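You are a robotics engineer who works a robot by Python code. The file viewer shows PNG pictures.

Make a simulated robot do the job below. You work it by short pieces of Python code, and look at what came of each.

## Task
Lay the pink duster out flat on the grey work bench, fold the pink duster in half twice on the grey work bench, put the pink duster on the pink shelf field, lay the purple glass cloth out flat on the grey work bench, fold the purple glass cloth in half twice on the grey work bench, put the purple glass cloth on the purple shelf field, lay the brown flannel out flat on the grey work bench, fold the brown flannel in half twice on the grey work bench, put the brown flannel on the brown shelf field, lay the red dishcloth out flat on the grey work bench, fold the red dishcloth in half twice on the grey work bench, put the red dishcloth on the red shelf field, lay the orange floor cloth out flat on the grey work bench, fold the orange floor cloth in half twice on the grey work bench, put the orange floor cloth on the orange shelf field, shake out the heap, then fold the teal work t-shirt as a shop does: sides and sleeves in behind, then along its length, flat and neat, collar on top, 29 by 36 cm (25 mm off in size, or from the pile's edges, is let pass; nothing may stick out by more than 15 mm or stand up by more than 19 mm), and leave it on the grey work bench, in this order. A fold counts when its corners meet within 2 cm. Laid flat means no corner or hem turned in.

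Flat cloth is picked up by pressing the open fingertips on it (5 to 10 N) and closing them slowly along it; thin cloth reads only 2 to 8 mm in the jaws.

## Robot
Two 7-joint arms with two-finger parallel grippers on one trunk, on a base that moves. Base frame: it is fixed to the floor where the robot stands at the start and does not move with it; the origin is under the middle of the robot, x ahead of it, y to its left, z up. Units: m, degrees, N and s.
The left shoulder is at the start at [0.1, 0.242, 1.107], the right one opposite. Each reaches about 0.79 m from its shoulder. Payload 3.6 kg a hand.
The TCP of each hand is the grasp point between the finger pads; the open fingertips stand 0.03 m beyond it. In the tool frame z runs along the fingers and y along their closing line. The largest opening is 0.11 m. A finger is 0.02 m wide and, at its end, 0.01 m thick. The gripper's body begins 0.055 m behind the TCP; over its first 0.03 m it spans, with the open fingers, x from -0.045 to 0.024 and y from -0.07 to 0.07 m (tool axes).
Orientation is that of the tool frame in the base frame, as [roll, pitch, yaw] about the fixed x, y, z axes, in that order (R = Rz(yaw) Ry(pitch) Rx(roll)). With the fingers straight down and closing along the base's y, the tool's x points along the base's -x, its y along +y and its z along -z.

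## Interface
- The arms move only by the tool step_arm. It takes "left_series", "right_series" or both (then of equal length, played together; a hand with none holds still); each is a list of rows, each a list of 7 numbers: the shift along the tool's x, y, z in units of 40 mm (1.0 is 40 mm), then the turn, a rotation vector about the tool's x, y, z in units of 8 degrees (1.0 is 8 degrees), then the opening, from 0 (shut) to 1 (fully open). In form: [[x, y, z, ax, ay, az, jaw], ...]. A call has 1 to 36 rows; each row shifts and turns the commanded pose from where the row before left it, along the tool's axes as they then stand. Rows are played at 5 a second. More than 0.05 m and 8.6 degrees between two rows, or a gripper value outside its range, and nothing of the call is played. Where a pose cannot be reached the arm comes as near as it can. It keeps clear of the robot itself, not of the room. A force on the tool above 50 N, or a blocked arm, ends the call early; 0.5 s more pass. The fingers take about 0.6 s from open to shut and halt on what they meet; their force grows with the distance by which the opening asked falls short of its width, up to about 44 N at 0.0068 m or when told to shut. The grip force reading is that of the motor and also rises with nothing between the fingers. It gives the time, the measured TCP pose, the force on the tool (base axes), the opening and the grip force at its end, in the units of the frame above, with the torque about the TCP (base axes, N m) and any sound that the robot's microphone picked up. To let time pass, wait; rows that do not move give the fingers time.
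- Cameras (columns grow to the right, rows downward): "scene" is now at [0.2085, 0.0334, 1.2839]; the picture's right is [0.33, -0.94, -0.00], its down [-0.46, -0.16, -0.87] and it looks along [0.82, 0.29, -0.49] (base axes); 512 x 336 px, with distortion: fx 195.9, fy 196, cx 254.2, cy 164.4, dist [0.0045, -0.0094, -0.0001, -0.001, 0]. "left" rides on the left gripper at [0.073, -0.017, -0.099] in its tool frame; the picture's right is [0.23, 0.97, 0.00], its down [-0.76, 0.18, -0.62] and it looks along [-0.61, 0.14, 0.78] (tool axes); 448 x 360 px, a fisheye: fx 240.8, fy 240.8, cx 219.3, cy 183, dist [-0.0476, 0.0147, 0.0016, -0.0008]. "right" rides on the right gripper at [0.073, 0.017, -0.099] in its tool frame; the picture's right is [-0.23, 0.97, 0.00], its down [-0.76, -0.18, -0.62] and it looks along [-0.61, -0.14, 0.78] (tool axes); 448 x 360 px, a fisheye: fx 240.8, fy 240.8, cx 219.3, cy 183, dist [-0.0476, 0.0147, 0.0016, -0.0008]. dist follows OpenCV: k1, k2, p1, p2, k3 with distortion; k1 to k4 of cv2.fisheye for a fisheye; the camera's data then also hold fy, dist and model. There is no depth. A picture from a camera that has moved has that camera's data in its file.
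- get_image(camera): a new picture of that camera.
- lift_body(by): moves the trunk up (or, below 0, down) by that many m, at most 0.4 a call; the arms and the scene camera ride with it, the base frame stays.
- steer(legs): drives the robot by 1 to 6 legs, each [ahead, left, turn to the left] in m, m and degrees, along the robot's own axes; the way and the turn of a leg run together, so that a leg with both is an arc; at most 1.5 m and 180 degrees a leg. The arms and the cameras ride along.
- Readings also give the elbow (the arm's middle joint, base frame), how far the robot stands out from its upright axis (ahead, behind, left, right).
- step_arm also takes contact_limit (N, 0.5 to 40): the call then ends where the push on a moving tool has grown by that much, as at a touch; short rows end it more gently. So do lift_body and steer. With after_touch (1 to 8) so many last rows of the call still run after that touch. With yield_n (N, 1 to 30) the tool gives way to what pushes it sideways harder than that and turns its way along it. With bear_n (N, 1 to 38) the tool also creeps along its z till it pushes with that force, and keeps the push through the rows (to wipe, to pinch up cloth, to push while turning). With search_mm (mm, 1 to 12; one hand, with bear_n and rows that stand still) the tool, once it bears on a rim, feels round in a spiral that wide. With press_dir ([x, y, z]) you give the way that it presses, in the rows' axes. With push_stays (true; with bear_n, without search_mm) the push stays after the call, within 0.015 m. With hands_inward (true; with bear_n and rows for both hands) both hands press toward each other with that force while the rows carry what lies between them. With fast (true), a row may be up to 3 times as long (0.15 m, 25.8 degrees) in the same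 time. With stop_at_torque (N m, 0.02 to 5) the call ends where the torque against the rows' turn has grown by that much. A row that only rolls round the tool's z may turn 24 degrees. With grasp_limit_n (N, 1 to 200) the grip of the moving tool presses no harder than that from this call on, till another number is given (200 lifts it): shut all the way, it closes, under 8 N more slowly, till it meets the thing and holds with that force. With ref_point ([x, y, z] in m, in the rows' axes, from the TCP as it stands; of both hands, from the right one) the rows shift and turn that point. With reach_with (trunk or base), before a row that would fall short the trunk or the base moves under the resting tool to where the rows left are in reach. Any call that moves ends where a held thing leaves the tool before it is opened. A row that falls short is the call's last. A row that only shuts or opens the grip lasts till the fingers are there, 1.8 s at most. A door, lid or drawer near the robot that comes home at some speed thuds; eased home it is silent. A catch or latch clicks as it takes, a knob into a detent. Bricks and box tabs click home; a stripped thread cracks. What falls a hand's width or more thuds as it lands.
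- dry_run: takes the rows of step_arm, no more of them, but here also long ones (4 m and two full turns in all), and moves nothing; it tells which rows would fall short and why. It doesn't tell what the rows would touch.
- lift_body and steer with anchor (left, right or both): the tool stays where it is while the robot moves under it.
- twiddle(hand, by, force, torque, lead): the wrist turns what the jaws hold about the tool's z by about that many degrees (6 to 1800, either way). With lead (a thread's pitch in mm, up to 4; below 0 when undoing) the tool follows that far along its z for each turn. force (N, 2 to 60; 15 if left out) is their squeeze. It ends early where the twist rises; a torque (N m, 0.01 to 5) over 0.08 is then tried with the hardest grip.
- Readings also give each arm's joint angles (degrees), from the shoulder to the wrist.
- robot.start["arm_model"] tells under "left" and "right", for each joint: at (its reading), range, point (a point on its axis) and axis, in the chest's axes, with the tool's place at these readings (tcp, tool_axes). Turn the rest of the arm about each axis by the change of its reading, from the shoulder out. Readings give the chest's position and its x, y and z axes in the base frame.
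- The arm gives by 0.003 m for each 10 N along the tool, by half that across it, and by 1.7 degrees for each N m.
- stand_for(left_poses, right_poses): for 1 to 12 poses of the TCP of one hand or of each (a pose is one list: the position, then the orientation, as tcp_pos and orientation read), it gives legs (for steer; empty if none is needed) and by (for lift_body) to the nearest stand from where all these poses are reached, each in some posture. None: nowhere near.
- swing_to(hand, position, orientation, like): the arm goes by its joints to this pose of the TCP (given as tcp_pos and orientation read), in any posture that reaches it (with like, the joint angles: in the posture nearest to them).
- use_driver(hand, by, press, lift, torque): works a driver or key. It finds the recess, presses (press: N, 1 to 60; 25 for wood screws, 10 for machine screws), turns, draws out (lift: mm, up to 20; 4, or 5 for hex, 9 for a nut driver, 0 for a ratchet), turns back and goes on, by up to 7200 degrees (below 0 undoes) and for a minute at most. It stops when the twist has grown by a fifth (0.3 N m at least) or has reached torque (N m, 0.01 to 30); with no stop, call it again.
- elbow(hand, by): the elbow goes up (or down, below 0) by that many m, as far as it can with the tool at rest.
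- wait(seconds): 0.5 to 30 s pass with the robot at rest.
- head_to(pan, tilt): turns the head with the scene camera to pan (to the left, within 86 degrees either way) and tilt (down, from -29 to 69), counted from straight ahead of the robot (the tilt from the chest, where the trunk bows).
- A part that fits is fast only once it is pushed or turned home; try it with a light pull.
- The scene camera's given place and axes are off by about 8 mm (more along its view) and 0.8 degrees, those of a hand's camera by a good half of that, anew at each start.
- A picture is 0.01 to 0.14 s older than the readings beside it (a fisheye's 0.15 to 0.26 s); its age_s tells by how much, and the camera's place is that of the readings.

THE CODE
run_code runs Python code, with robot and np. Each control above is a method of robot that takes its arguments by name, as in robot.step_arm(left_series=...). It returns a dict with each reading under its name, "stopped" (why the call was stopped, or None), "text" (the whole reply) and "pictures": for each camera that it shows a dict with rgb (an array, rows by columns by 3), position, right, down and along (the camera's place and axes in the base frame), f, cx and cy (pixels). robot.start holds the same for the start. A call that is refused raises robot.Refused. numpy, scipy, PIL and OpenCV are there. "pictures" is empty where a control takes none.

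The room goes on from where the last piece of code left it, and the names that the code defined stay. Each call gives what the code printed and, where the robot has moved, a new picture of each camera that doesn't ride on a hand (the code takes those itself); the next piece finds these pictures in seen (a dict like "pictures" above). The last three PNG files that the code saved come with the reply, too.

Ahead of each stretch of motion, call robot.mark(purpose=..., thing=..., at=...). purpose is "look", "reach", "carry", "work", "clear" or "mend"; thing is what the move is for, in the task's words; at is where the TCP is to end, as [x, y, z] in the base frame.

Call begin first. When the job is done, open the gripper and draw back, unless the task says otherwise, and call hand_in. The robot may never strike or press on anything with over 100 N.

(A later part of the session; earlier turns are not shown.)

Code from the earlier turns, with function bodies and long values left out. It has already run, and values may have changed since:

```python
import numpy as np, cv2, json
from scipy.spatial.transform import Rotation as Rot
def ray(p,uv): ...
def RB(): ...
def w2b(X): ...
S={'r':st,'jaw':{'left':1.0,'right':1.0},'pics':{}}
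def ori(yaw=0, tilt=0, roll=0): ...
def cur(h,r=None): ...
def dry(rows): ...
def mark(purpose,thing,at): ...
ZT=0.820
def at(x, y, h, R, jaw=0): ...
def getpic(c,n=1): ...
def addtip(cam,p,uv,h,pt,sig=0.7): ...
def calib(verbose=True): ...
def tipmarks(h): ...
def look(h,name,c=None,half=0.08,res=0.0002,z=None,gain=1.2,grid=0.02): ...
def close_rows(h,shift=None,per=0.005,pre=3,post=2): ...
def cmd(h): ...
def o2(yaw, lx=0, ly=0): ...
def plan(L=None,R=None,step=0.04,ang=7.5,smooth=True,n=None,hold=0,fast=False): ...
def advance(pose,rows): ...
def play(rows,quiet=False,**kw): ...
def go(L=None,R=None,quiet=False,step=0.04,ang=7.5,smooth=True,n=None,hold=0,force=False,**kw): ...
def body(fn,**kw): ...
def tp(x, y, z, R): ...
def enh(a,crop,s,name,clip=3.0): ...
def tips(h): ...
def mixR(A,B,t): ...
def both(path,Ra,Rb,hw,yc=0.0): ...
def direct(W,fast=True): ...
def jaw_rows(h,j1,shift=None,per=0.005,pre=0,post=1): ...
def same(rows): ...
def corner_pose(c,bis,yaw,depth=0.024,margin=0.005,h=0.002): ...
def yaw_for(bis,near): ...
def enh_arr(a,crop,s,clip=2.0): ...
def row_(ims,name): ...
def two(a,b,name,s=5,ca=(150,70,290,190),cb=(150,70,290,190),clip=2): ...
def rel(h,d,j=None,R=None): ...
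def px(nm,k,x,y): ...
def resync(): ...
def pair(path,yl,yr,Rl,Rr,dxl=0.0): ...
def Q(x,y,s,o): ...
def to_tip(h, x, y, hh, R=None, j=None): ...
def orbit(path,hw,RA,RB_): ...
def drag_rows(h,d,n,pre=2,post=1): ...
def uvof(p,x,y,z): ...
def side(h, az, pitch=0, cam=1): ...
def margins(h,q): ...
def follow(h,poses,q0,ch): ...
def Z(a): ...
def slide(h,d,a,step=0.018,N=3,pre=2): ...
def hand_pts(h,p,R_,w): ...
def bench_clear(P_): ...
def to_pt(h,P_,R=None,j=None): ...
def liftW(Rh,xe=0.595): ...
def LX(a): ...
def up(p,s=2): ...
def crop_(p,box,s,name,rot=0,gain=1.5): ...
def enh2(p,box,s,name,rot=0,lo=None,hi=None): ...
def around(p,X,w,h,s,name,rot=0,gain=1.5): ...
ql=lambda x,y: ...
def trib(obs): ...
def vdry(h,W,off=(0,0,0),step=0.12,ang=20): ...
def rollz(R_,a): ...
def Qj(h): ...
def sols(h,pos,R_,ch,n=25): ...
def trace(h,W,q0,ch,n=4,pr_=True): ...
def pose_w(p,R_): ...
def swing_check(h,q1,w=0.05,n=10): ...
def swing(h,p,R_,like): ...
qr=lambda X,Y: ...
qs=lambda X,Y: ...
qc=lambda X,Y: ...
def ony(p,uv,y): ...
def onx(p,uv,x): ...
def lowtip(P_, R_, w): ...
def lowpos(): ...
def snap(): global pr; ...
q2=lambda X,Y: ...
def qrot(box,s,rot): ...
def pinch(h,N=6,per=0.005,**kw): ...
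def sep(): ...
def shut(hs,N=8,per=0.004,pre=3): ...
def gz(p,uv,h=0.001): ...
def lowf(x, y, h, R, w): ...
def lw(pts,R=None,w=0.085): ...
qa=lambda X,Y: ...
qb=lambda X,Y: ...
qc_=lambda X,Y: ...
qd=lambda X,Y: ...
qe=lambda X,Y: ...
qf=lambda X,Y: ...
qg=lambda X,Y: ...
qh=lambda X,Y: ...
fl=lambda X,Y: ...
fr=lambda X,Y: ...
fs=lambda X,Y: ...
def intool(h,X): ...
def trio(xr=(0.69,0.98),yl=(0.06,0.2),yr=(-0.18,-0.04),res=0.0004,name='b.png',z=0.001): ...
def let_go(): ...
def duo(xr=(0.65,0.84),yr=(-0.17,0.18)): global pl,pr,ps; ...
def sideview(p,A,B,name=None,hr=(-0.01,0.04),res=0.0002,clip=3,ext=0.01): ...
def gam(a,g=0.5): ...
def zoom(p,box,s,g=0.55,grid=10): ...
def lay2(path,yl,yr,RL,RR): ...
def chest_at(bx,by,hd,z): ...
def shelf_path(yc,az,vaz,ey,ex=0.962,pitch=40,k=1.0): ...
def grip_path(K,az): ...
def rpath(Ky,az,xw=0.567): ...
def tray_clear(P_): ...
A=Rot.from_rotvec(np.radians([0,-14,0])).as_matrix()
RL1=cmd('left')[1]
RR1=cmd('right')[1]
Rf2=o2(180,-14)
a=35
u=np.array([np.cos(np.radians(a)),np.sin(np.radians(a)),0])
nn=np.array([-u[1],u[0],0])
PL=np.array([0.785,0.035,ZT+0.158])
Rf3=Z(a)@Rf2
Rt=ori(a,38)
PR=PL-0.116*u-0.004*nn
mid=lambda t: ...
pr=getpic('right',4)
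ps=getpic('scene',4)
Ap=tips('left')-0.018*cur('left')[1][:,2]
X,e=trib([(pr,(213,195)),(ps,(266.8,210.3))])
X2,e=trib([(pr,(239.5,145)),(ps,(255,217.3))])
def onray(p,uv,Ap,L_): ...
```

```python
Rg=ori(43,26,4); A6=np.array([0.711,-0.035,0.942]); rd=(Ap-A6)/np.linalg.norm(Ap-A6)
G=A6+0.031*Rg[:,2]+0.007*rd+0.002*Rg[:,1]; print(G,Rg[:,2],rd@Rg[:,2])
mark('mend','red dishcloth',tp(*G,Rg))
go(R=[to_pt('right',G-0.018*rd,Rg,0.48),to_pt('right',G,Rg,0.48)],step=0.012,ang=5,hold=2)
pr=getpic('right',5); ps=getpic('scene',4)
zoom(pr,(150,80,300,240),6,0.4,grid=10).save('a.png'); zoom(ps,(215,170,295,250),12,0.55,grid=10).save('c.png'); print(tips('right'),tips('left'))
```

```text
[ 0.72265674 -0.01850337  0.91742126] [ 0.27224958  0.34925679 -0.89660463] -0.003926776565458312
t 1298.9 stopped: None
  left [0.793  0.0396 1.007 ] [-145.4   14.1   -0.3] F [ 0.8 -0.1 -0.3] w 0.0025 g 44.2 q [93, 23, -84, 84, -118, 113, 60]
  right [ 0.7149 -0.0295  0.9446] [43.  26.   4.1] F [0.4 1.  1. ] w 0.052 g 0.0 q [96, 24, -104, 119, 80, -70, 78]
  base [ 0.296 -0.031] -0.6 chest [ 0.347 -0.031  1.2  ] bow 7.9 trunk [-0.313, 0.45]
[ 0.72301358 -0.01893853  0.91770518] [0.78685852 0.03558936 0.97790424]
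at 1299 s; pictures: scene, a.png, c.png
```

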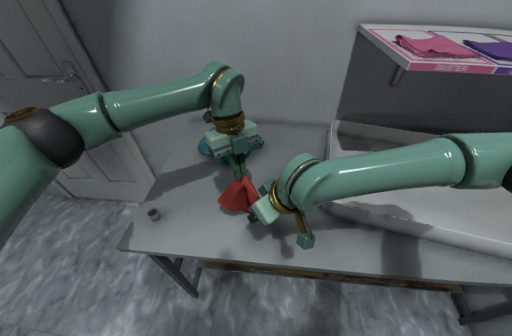

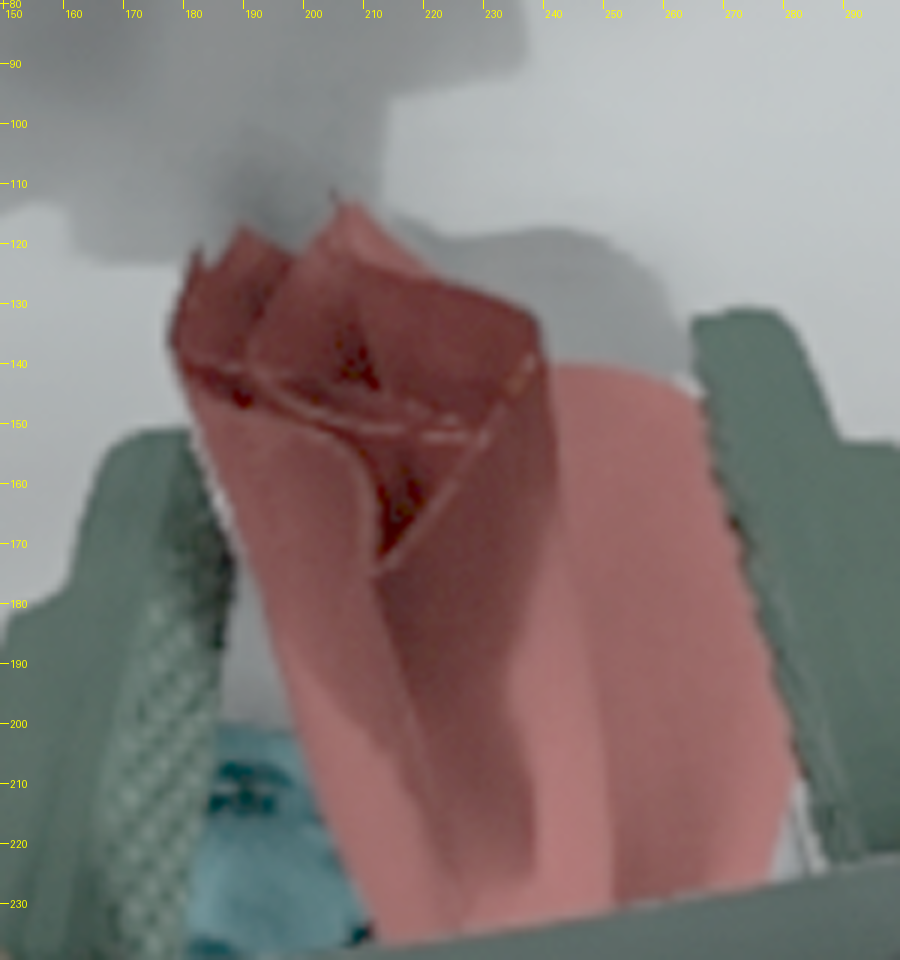

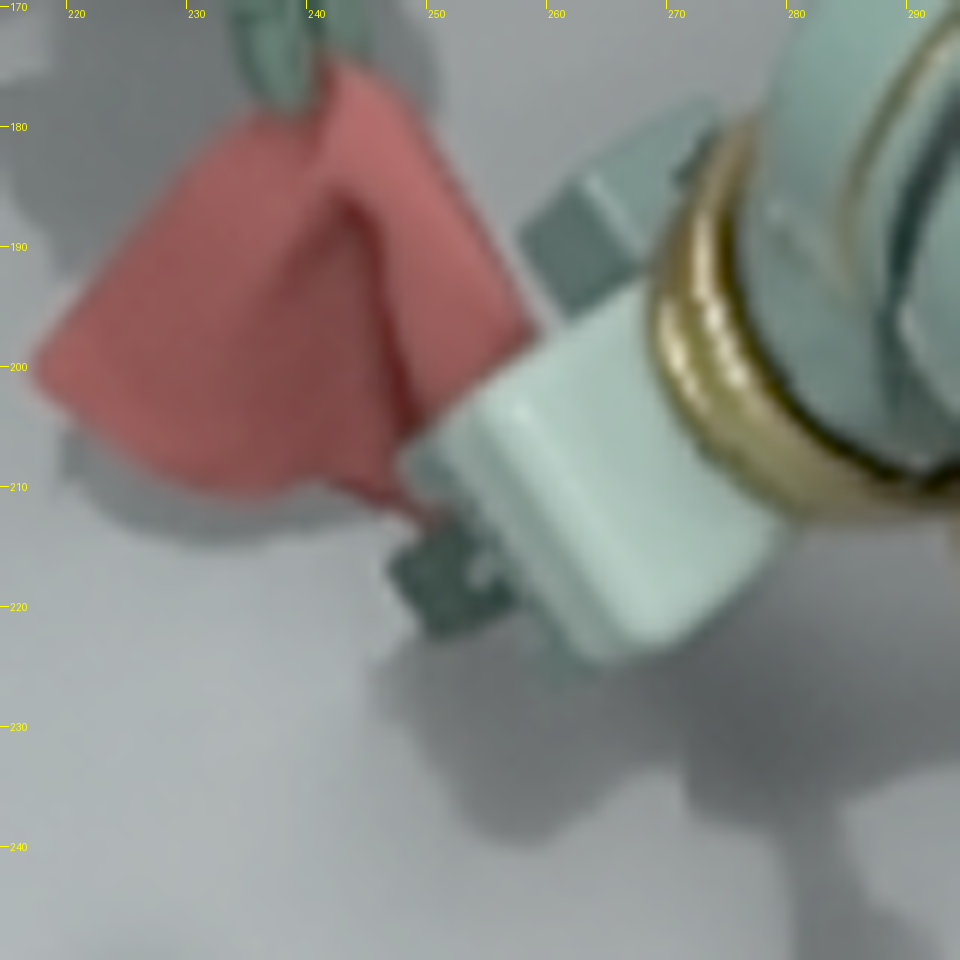

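```python
R_=cur('right')[1]
go(R=[rel('right',0.004*R_[:,2]+0.001*rd,0.40)],step=0.004,quiet=True)
play({'right':close_rows('right',per=0.005,pre=0,post=3)})
pr=getpic('right',5); ps=getpic('scene',4)
zoom(pr,(150,80,300,240),6,0.4,grid=10).save('a.png'); zoom(ps,(215,170,295,250),12,0.55,grid=10).save('c.png'); print(tips('right'),tips('left'),sep())
```

```text
t 1303.3 stopped: None
  left [0.793  0.0397 1.0069] [-145.4   14.1   -0.3] F [0.1 0.2 0.4] w 0.0025 g 44.1 q [93, 23, -84, 84, -118, 113, 60]
  right [ 0.7166 -0.0257  0.9415] [43.1 26.1  4.2] F [-0.4  0.2  0. ] w 0.0043 g 43.8 q [96, 24, -104, 118, 80, -70, 78]
  base [ 0.296 -0.031] -0.6 chest [ 0.348 -0.031  1.2  ] bow 7.9 trunk [-0.313, 0.45]
[ 0.72474737 -0.01509622  0.91463152] [0.78692333 0.03566552 0.97780424] 0.10214399985609213
at 1304 s; pictures: scene, a.png, c.png
```

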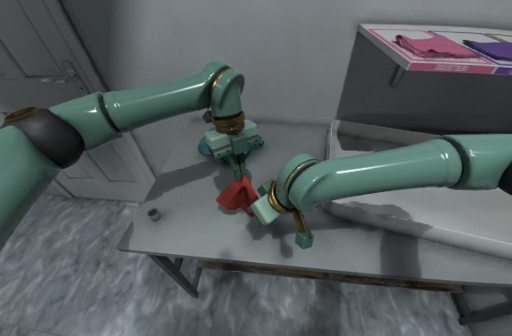

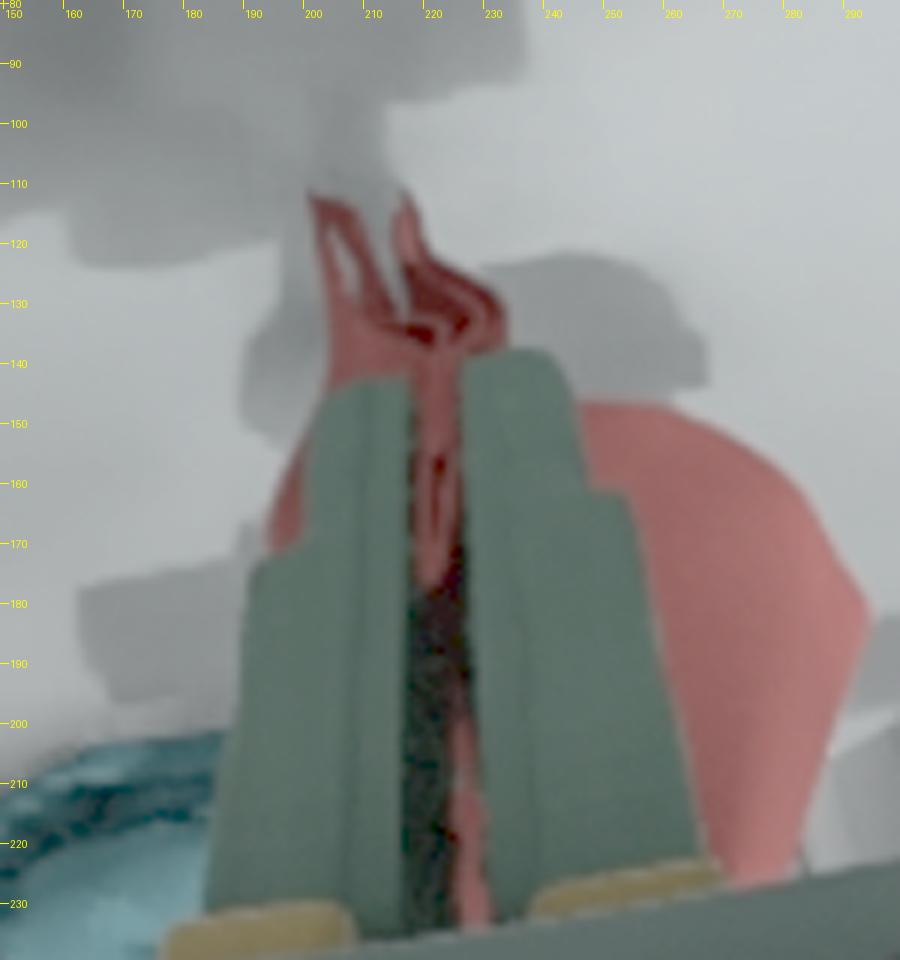

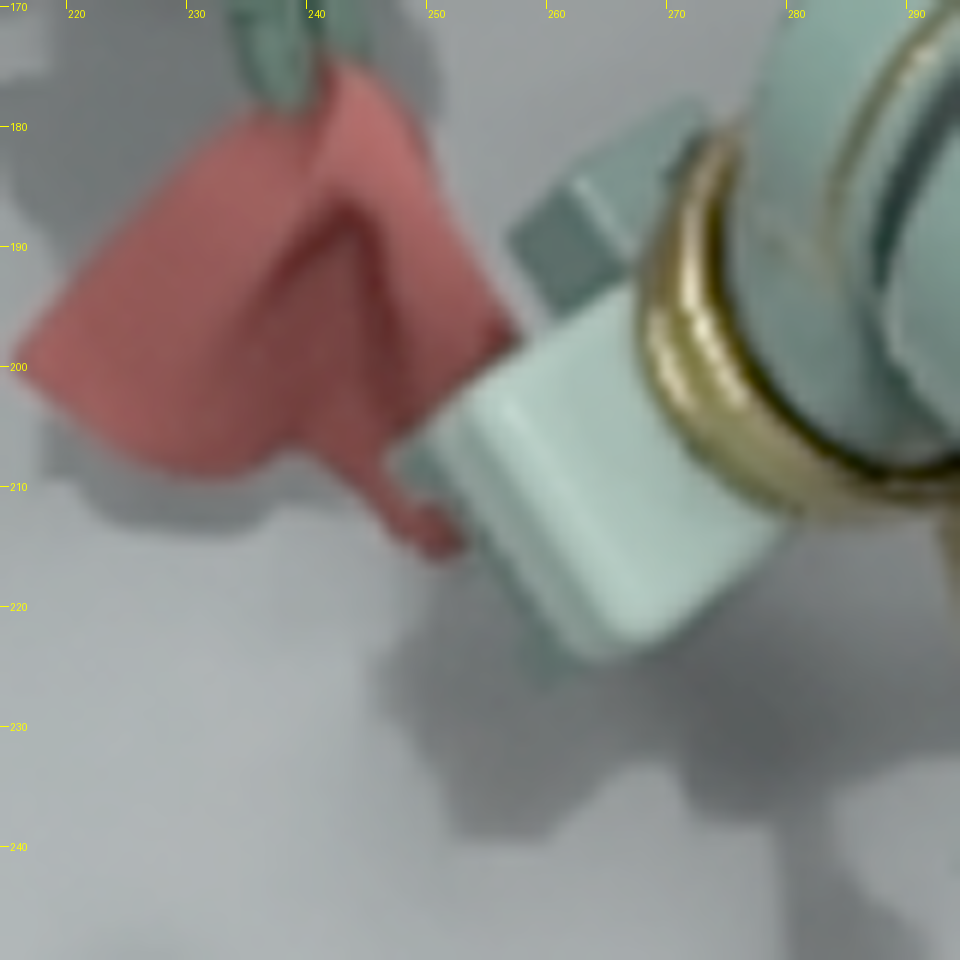

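```python
def ontool(p,uv,h,xt):
    c0=w2b(p['position']); d=gz(p,uv,-0.3)[0]-c0; P_,R_=cur(h); t=(xt-(c0-P_)@R_[:,0])/(d@R_[:,0]); X=c0+t*d
    return (R_.T@(X-tips(h))).round(4)
for uv in[(221,178),(222,155),(222,150)]: print(uv,ontool(pr,uv,'right',0.007),ontool(pr,uv,'right',0.003))
S['cmd']={}
RA=o2(180,-10); RB_=o2(0,3)
def orb2(path,hw,dh,RA,RB_):
    W=orbit(path,hw,RA,RB_); W['L']=[(p+np.array([0,0,dh]),R_,j) for p,R_,j in W['L']]; return W
hw=0.0555
mark('work','red dishcloth',(0.60,0.05,0.95))
P=orb2([(0.745,0.006,0.122,46,-1),(0.715,0.004,0.135,58,-4)],hw-0.002,0.022,RA,ori(0,10,1))
P2=orb2([(0.675,0,0.14,74,-9),(0.635,0,0.138,88,-14)],hw,0.016,RA,RB_)
P={k:P[k]+P2[k] for k in P}
r=go(**P,step=0.025,ang=6,hold=3)
pr=getpic('right',4); ps=getpic('scene',4); pl=getpic('left',4)
row_([zoom(pl,(130,40,310,200),4,0.5,grid=20),zoom(pr,(130,40,310,200),4,0.45,grid=20)],'a.png'); zoom(ps,(195,200,305,290),9,0.55,grid=10).save('c.png'); print(tips('right'),tips('left'),sep())
```

```text
(221, 178) [ 0.007  0.    -0.034] [ 0.003  -0.0009 -0.0286]
(222, 155) [ 0.007   0.0007 -0.0123] [ 0.003  -0.0002 -0.0057]
(222, 150) [ 0.007   0.0007 -0.0067] [ 0.003  -0.0001  0.0003]
t 1306.6 stopped: None
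  left [0.6446 0.0621 1.0032] [-89.5  10.4 -14.3] F [-0.2 -1.2 -0.1] w 0.0028 g 44.1 q [77, 35, -69, 122, -125, 120, 134]
  right [ 0.64   -0.0566  0.9882] [87.5  2.5 14. ] F [ 0.1  2.  -1.1] w 0.0043 g 43.4 q [102, 20, -99, 113, 133, -93, 30]
  base [ 0.296 -0.031] -0.6 chest [ 0.348 -0.031  1.2  ] bow 7.9 trunk [-0.313, 0.45]
[ 0.63283303 -0.05503077  0.95911883] [0.63722583 0.0568364  0.97460711] 0.11301967957440247
at 1307 s; pictures: scene, a.png, c.png
```

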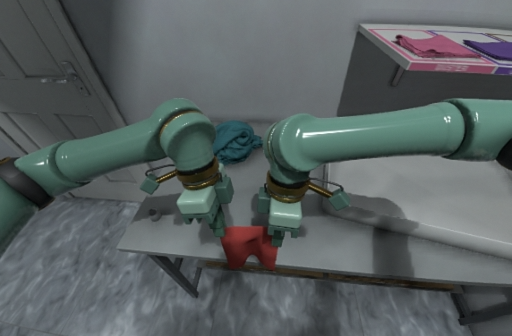

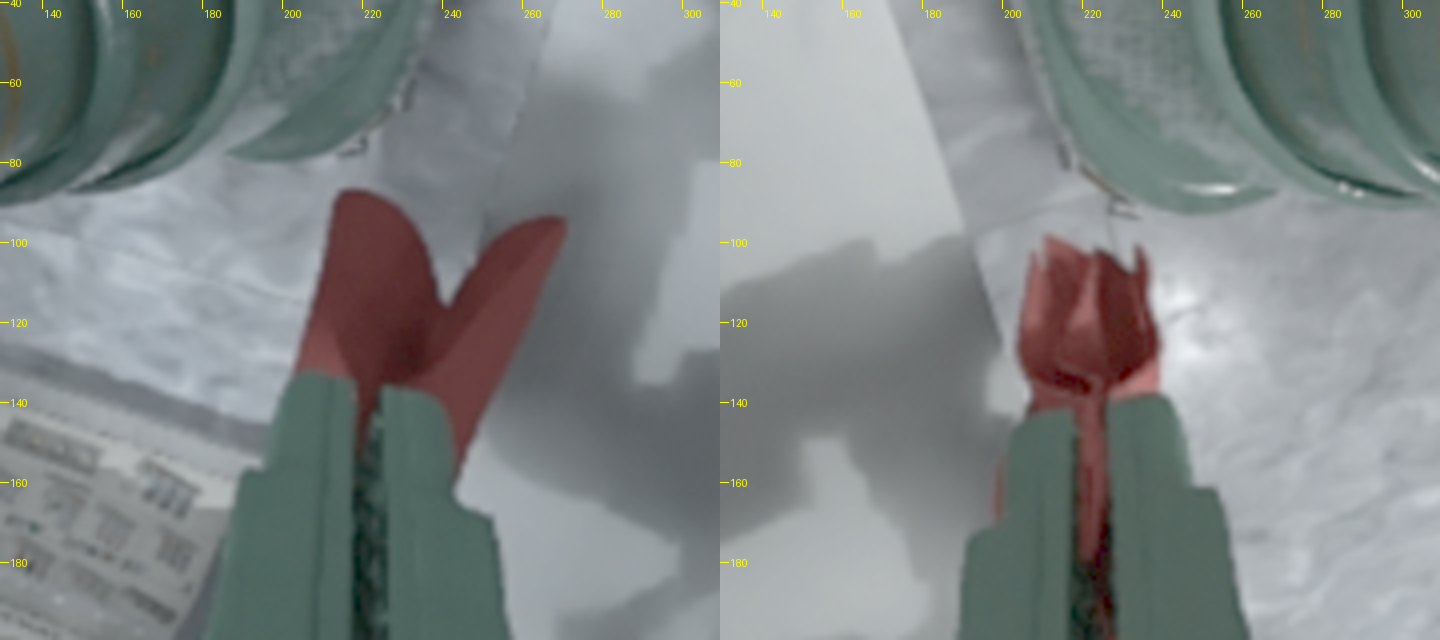

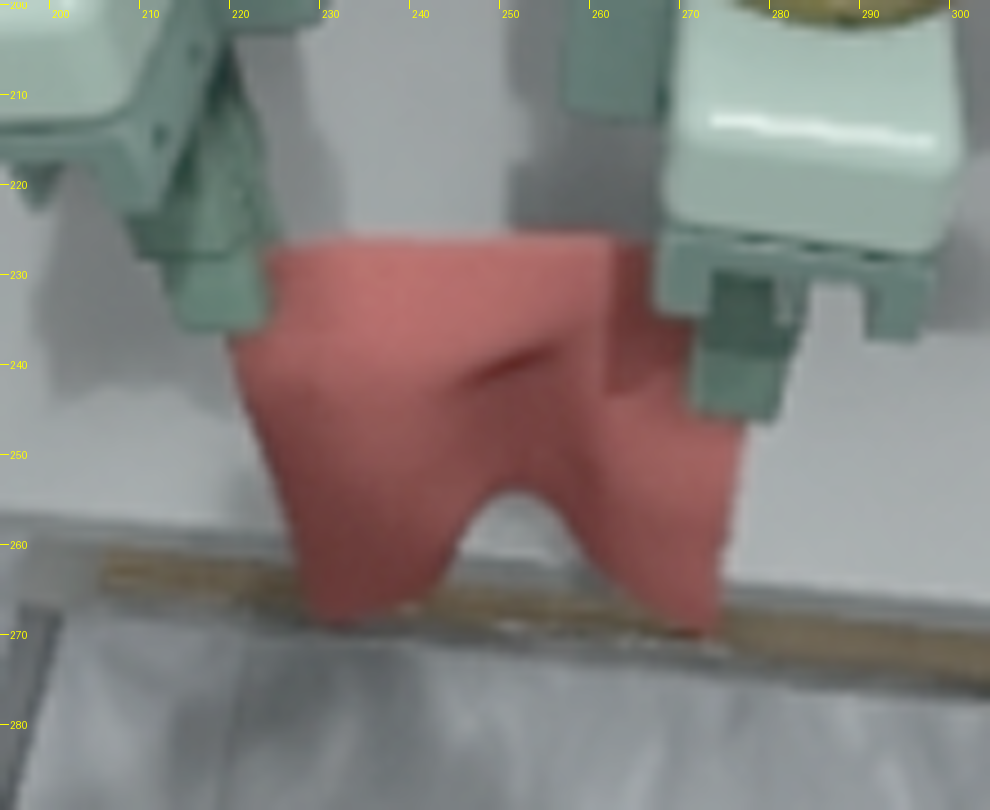

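```python
for la,lb in((-1,-2),(-2,-1),(-3,0),(-4,1)):
    RA=o2(180,la); RB_=o2(0,lb)
    P=orb2([(0.61,0,0.128,90,-16),(0.595,0,0.10,90,-18)],0.0565,0.016,RA,RB_)
    t=dry(plan(**P,step=0.02,ang=4)); print(la,lb,t[:150])
    if 'every row' in t: break
r=go(**P,step=0.02,ang=4,hold=3)
pr=getpic('right',4); ps=getpic('scene',4); pl=getpic('left',4)
row_([zoom(pl,(130,40,310,200),4,0.5,grid=20),zoom(pr,(130,40,310,200),4,0.45,grid=20)],'a.png'); zoom(ps,(195,225,305,315),9,0.55,grid=10).save('c.png'); print(tips('right'),tips('left'),sep())
```

```text
-1 -2 every row is in reach
t 1308.3 stopped: None
  left [0.6049 0.056  0.9633] [-89.6   1.  -18.1] F [-0.7 -0.5  0. ] w 0.0028 g 43.8 q [76, 31, -78, 124, -130, 123, 141]
  right [ 0.6041 -0.0565  0.9494] [90.4 -2.1 18.3] F [ 0.2 -0.1 -0.2] w 0.0043 g 43.6 q [99, 16, -104, 114, 132, -93, 32]
  base [ 0.296 -0.031] -0.6 chest [ 0.348 -0.031  1.2  ] bow 7.9 trunk [-0.313, 0.45]
[ 0.59471361 -0.05763451  0.92093636] [0.59554183 0.05548071 0.93478887] 0.11396328214360224
at 1308 s; pictures: scene, a.png, c.png
```

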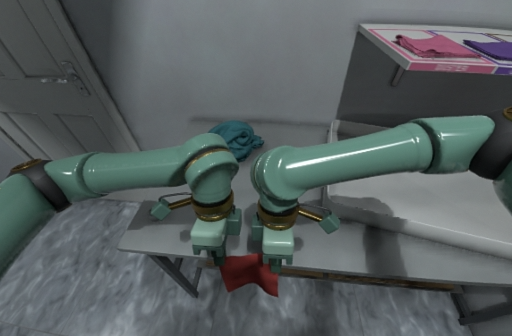

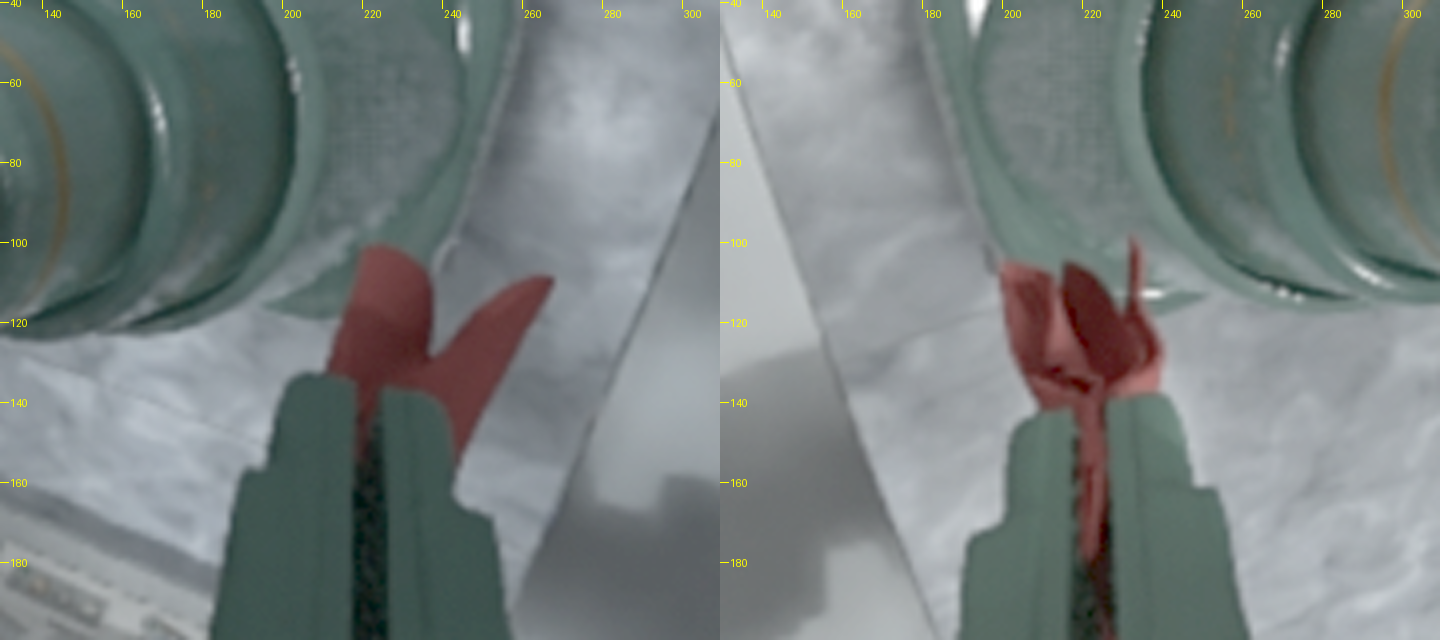

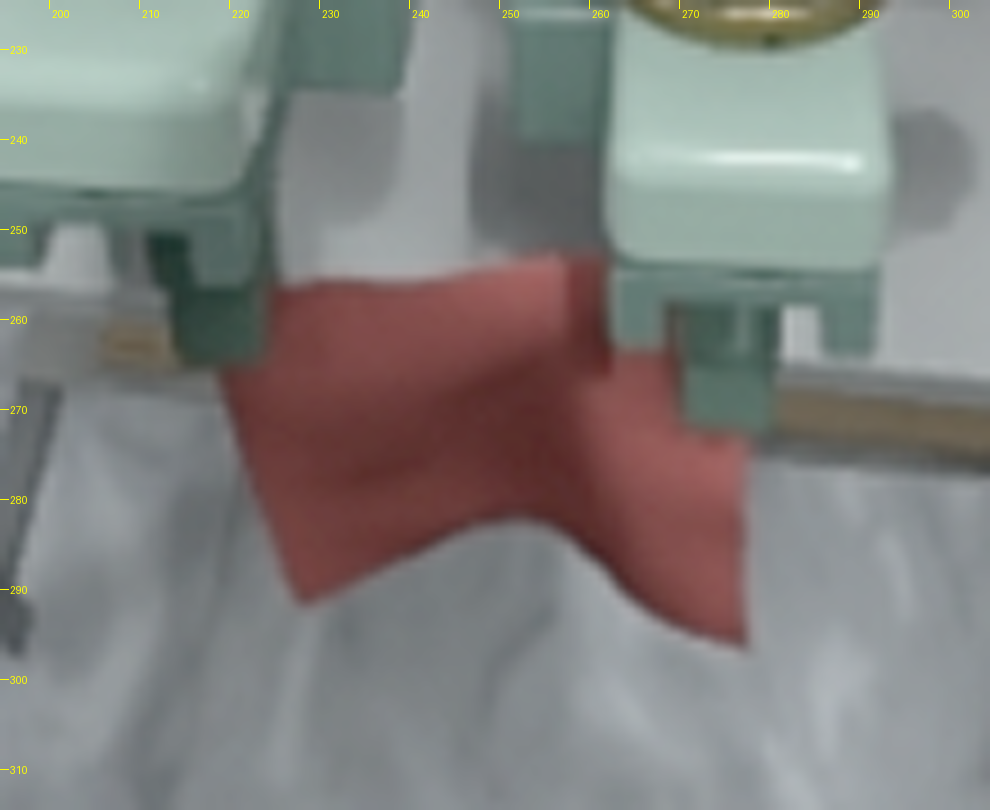

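```python
RL=Z(90)@RA; RR=Z(90)@RB_
mark('work','red dishcloth',(0.78,0.057,0.86))
for lean,xe in((-42,0.765),(-40,0.762),(-38,0.76),(-36,0.76),(-34,0.755),(-30,0.755)):
    P=lay2([(0.596,0.062,-20,0.005,0.014),(0.628,0.042,-25,0.010,0.011),(0.68,0.028,-32,0.014,0.006),(0.73,0.018,lean+3,0.015,0.001),(xe,0.013,lean,0.015,-0.001)],0.0565,-0.0575,RL,RR)
    t=dry(plan(**P,step=0.022)); print(lean,t[:120])
    if 'every row is in reach' in t: break
r=go(**P,step=0.022,hold=1)
pr=getpic('right',4); ps=getpic('scene',4); pl=getpic('left',4)
row_([zoom(pl,(80,60,300,220),3.5,0.5,grid=20),zoom(pr,(140,60,360,220),3.5,0.45,grid=20)],'a.png')
trio(xr=(0.63,0.83),yl=(0.0,0.1),yr=(-0.1,0.0),res=0.00025,z=0.003)
```

```text
-42 left hand would fall short: row 12 (row 12: the arm is stretched; short by 0.007 m and 1.0 degrees; the last pose is in 
-40 right hand would fall short: row 11 (row 11: the arm is stretched; short by 0.009 m and 1.0 degrees; the last pose is in
-38 every row is in reach
t 1311.5 stopped: None
  left [0.793  0.0563 0.8562] [-89.5   1.1 -38.1] F [-0.8 -1.9  0.5] w 0.0028 g 43.9 q [80, 0, -98, 31, -118, 129, 75]
  right [ 0.7768 -0.0572  0.8565] [91.3 -1.5 37.8] F [ 0.5  1.4 -0.5] w 0.0043 g 44.5 q [79, -14, -98, 16, 155, -133, -10]
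  base [ 0.296 -0.031] -0.6 chest [ 0.348 -0.031  1.201] bow 7.8 trunk [-0.313, 0.45]
at 1312 s; pictures: scene, a.png, b.png
```

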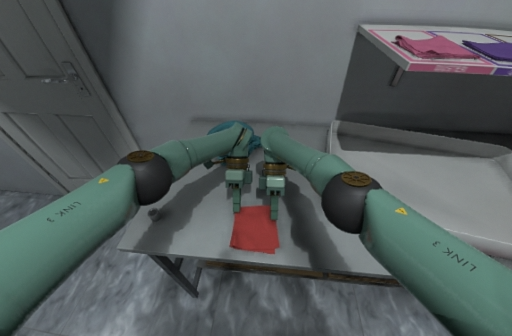

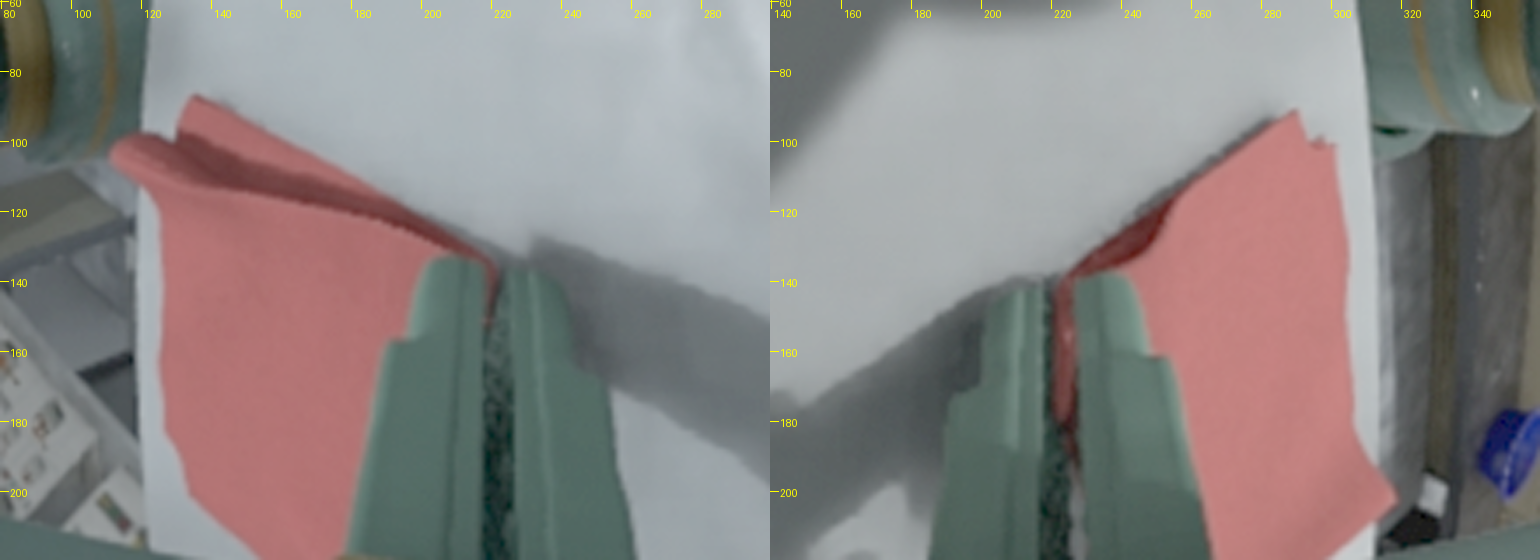

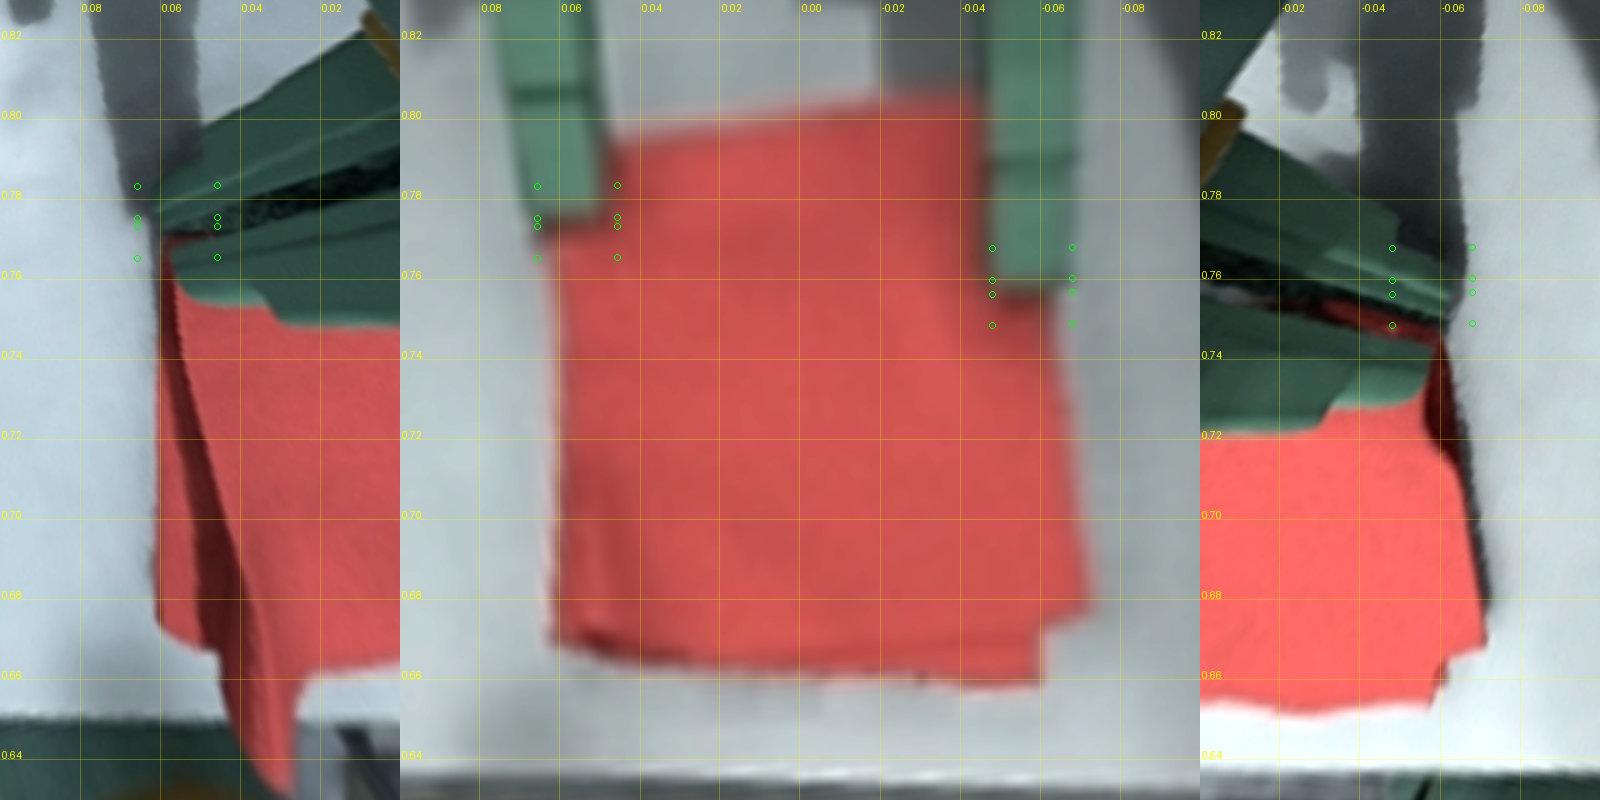

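```python
mark('clear','red dishcloth',(0.77,0.10,0.89))
go(L=[rel('left',(0.001,0,0.001),0.12)],R=[rel('right',(0.003,0.0,0.001),0.14)],hold=1,quiet=True)
A=Rot.from_rotvec(np.radians([0,-20,0])).as_matrix()
RL1=cmd('left')[1]; RR1=cmd('right')[1]
go(L=[rel('left',(0.001,0.016,0.001)),rel('left',(-0.002,0.03,0.005)),rel('left',(-0.04,0.04,0.04),R=A@RL1,j=0.3)],R=[rel('right',(0.003,-0.016,0.001)),rel('right',(0.002,-0.032,0.005)),rel('right',(-0.04,-0.045,0.035),R=A@RR1,j=0.3)],step=0.014,hold=1)
pr=getpic('right',5); ps=getpic('scene',5); pl=getpic('left',5)
row_([zoom(pl,(80,80,300,250),3.5,0.5,grid=20),zoom(pr,(140,80,360,250),3.5,0.45,grid=20)],'a.png')
trio(xr=(0.63,0.83),yl=(0.0,0.1),yr=(-0.1,0.0),res=0.00025,z=0.005)
```

```text
DRY: right hand would fall short: row 1 (row 1: the arm is stretched; short by 0.005 m and 0.0 degrees; the last pose is in reach with the trunk moved by -0.1 m; with reach_with the robot looks for a place from which the rows are in reach)
Traceback (most recent call last):
  File "code490", line 2, in <module>
    go(L=[rel('left',(0.001,0,0.001),0.12)],R=[rel('right',(0.003,0.0,0.001),0.14)],hold=1,quiet=True)
    ~~^^^^^^^^^^^^^^^^^^^^^^^^^^^^^^^^^^^^^^^^^^^^^^^^^^^^^^^^^^^^^^^^^^^^^^^^^^^^^^^^^^^^^^^^^^^^^^^^
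  File "code26", line 46, in go
    if not force: raise RuntimeError('not in reach')
                  ^^^^^^^^^^^^^^^^^^^^^^^^^^^^^^^^^^
RuntimeError: not in reach
at 1312 s; pictures: scene
```

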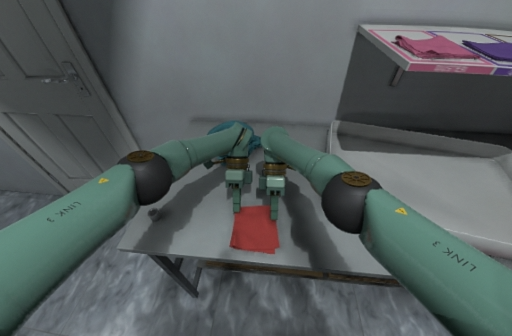

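```python
A3=Rot.from_rotvec(np.radians([0,-2.5,0])).as_matrix()
go(L=[rel('left',(0.001,0,0.001),0.12)],R=[rel('right',(-0.001,0.0,0.001),0.15,R=A3@cmd('right')[1])],hold=1,quiet=True)
A=Rot.from_rotvec(np.radians([0,-20,0])).as_matrix()
RL1=cmd('left')[1]; RR1=cmd('right')[1]
go(L=[rel('left',(0.001,0.016,0.001)),rel('left',(-0.002,0.03,0.005)),rel('left',(-0.04,0.04,0.04),R=A@RL1,j=0.3)],R=[rel('right',(0.001,-0.016,0.001)),rel('right',(0.0,-0.032,0.005)),rel('right',(-0.04,-0.045,0.035),R=A@RR1,j=0.3)],step=0.014,hold=1)
pr=getpic('right',5); ps=getpic('scene',5); pl=getpic('left',5)
row_([zoom(pl,(80,80,300,250),3.5,0.5,grid=20),zoom(pr,(140,80,360,250),3.5,0.45,grid=20)],'a.png')
trio(xr=(0.63,0.83),yl=(0.0,0.1),yr=(-0.1,0.0),res=0.00025,z=0.005)
```

```text
t 1314.5 stopped: None
  left [0.7543 0.0959 0.8975] [-89.5   0.9 -17.9] F [ 0.3 -0.7 -0.1] w 0.0329 g 0.0 q [79, 29, -85, 88, -128, 115, 112]
  right [ 0.7388 -0.1022  0.894 ] [90.2 -2.  15.5] F [ 0.9  0.8 -0.1] w 0.033 g 0.0 q [84, 20, -92, 88, 126, -110, 13]
  base [ 0.296 -0.031] -0.6 chest [ 0.349 -0.031  1.2  ] bow 7.9 trunk [-0.313, 0.45]
at 1314 s; pictures: scene, a.png, b.png
```

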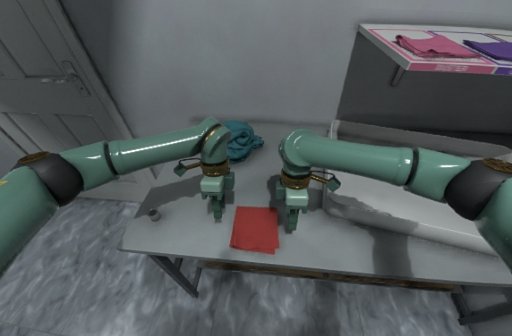

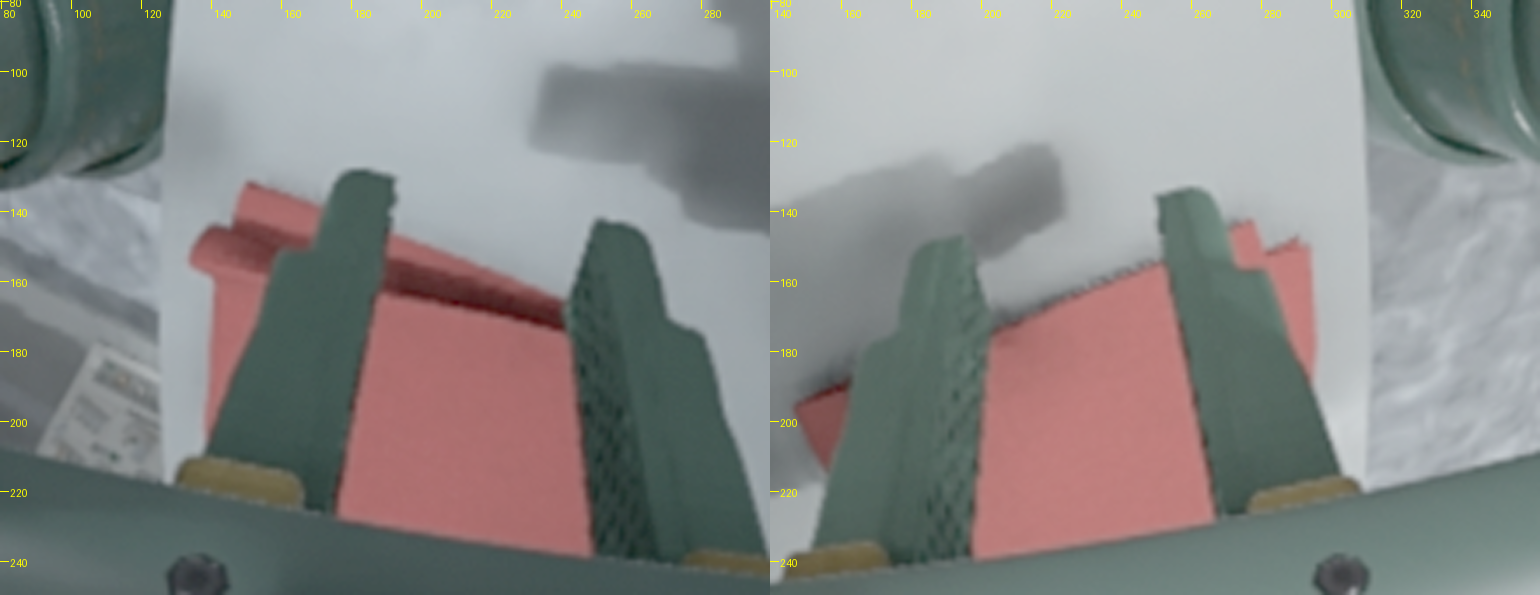

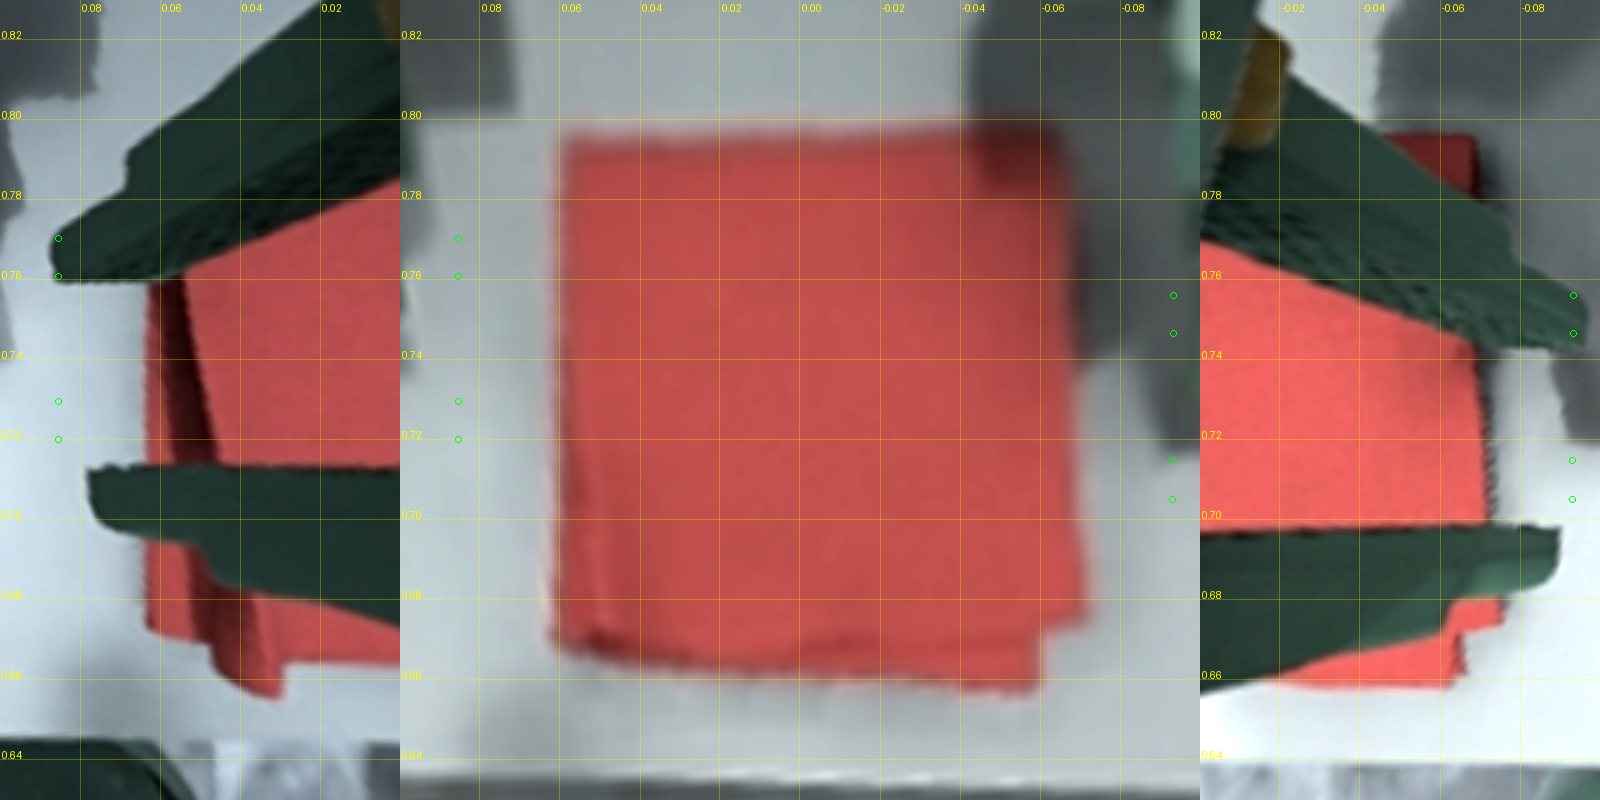

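```python
Rl=o2(272); jl=0.034/0.11; Rr=o2(88,-2)
mark('work','red dishcloth',at(0.70,0.054,0.005,Rl,jl))
go(L=[(at(0.715,0.06,0.048,o2(271,-6),jl),o2(271,-6),jl),(at(0.700,0.037,0.036,Rl,jl),Rl,jl),(at(0.700,0.041,0.022,Rl,jl),Rl,jl),(at(0.700,0.054,0.008,Rl,jl),Rl,jl)],
   R=[(at(0.70,-0.10,0.045,o2(89,-10)),o2(89,-10),0.15),(at(0.67,-0.095,0.04,o2(88,-4)),o2(88,-4),0.05),(at(0.655,-0.09,0.035,Rr),Rr,0.0),(at(0.645,-0.085,0.03,Rr),Rr,0.0)],step=0.015,quiet=True)
r=play({'left':[[0,0,0,0,0,0,jl]]*5},bear_n=7)
pr=getpic('right',5); ps=getpic('scene',5); pl=getpic('left',5)
row_([zoom(pl,(100,80,320,250),3.5,0.5,grid=20),zoom(pr,(60,80,280,250),3.5,0.45,grid=20)],'a.png')
trio(xr=(0.63,0.83),yl=(0.0,0.1),yr=(-0.1,0.0),res=0.00025,z=0.005)
```

```text
t 1318.7 stopped: None
  left [0.7    0.0519 0.8536] [-87.9   0.1  -0.1] F [1.5 2.1 9. ] w 0.0325 g 0.0 q [71, 28, -87, 109, -149, 106, 139]
  right [ 0.6442 -0.0867  0.8813] [88.   0.1  2.3] F [1.2 0.8 0.5] w 0.0 g 34.4 q [82, 24, -98, 117, 104, -101, 38]
  base [ 0.296 -0.031] -0.6 chest [ 0.348 -0.031  1.2  ] bow 7.8 trunk [-0.313, 0.45]
at 1319 s; pictures: scene, a.png, b.png
```

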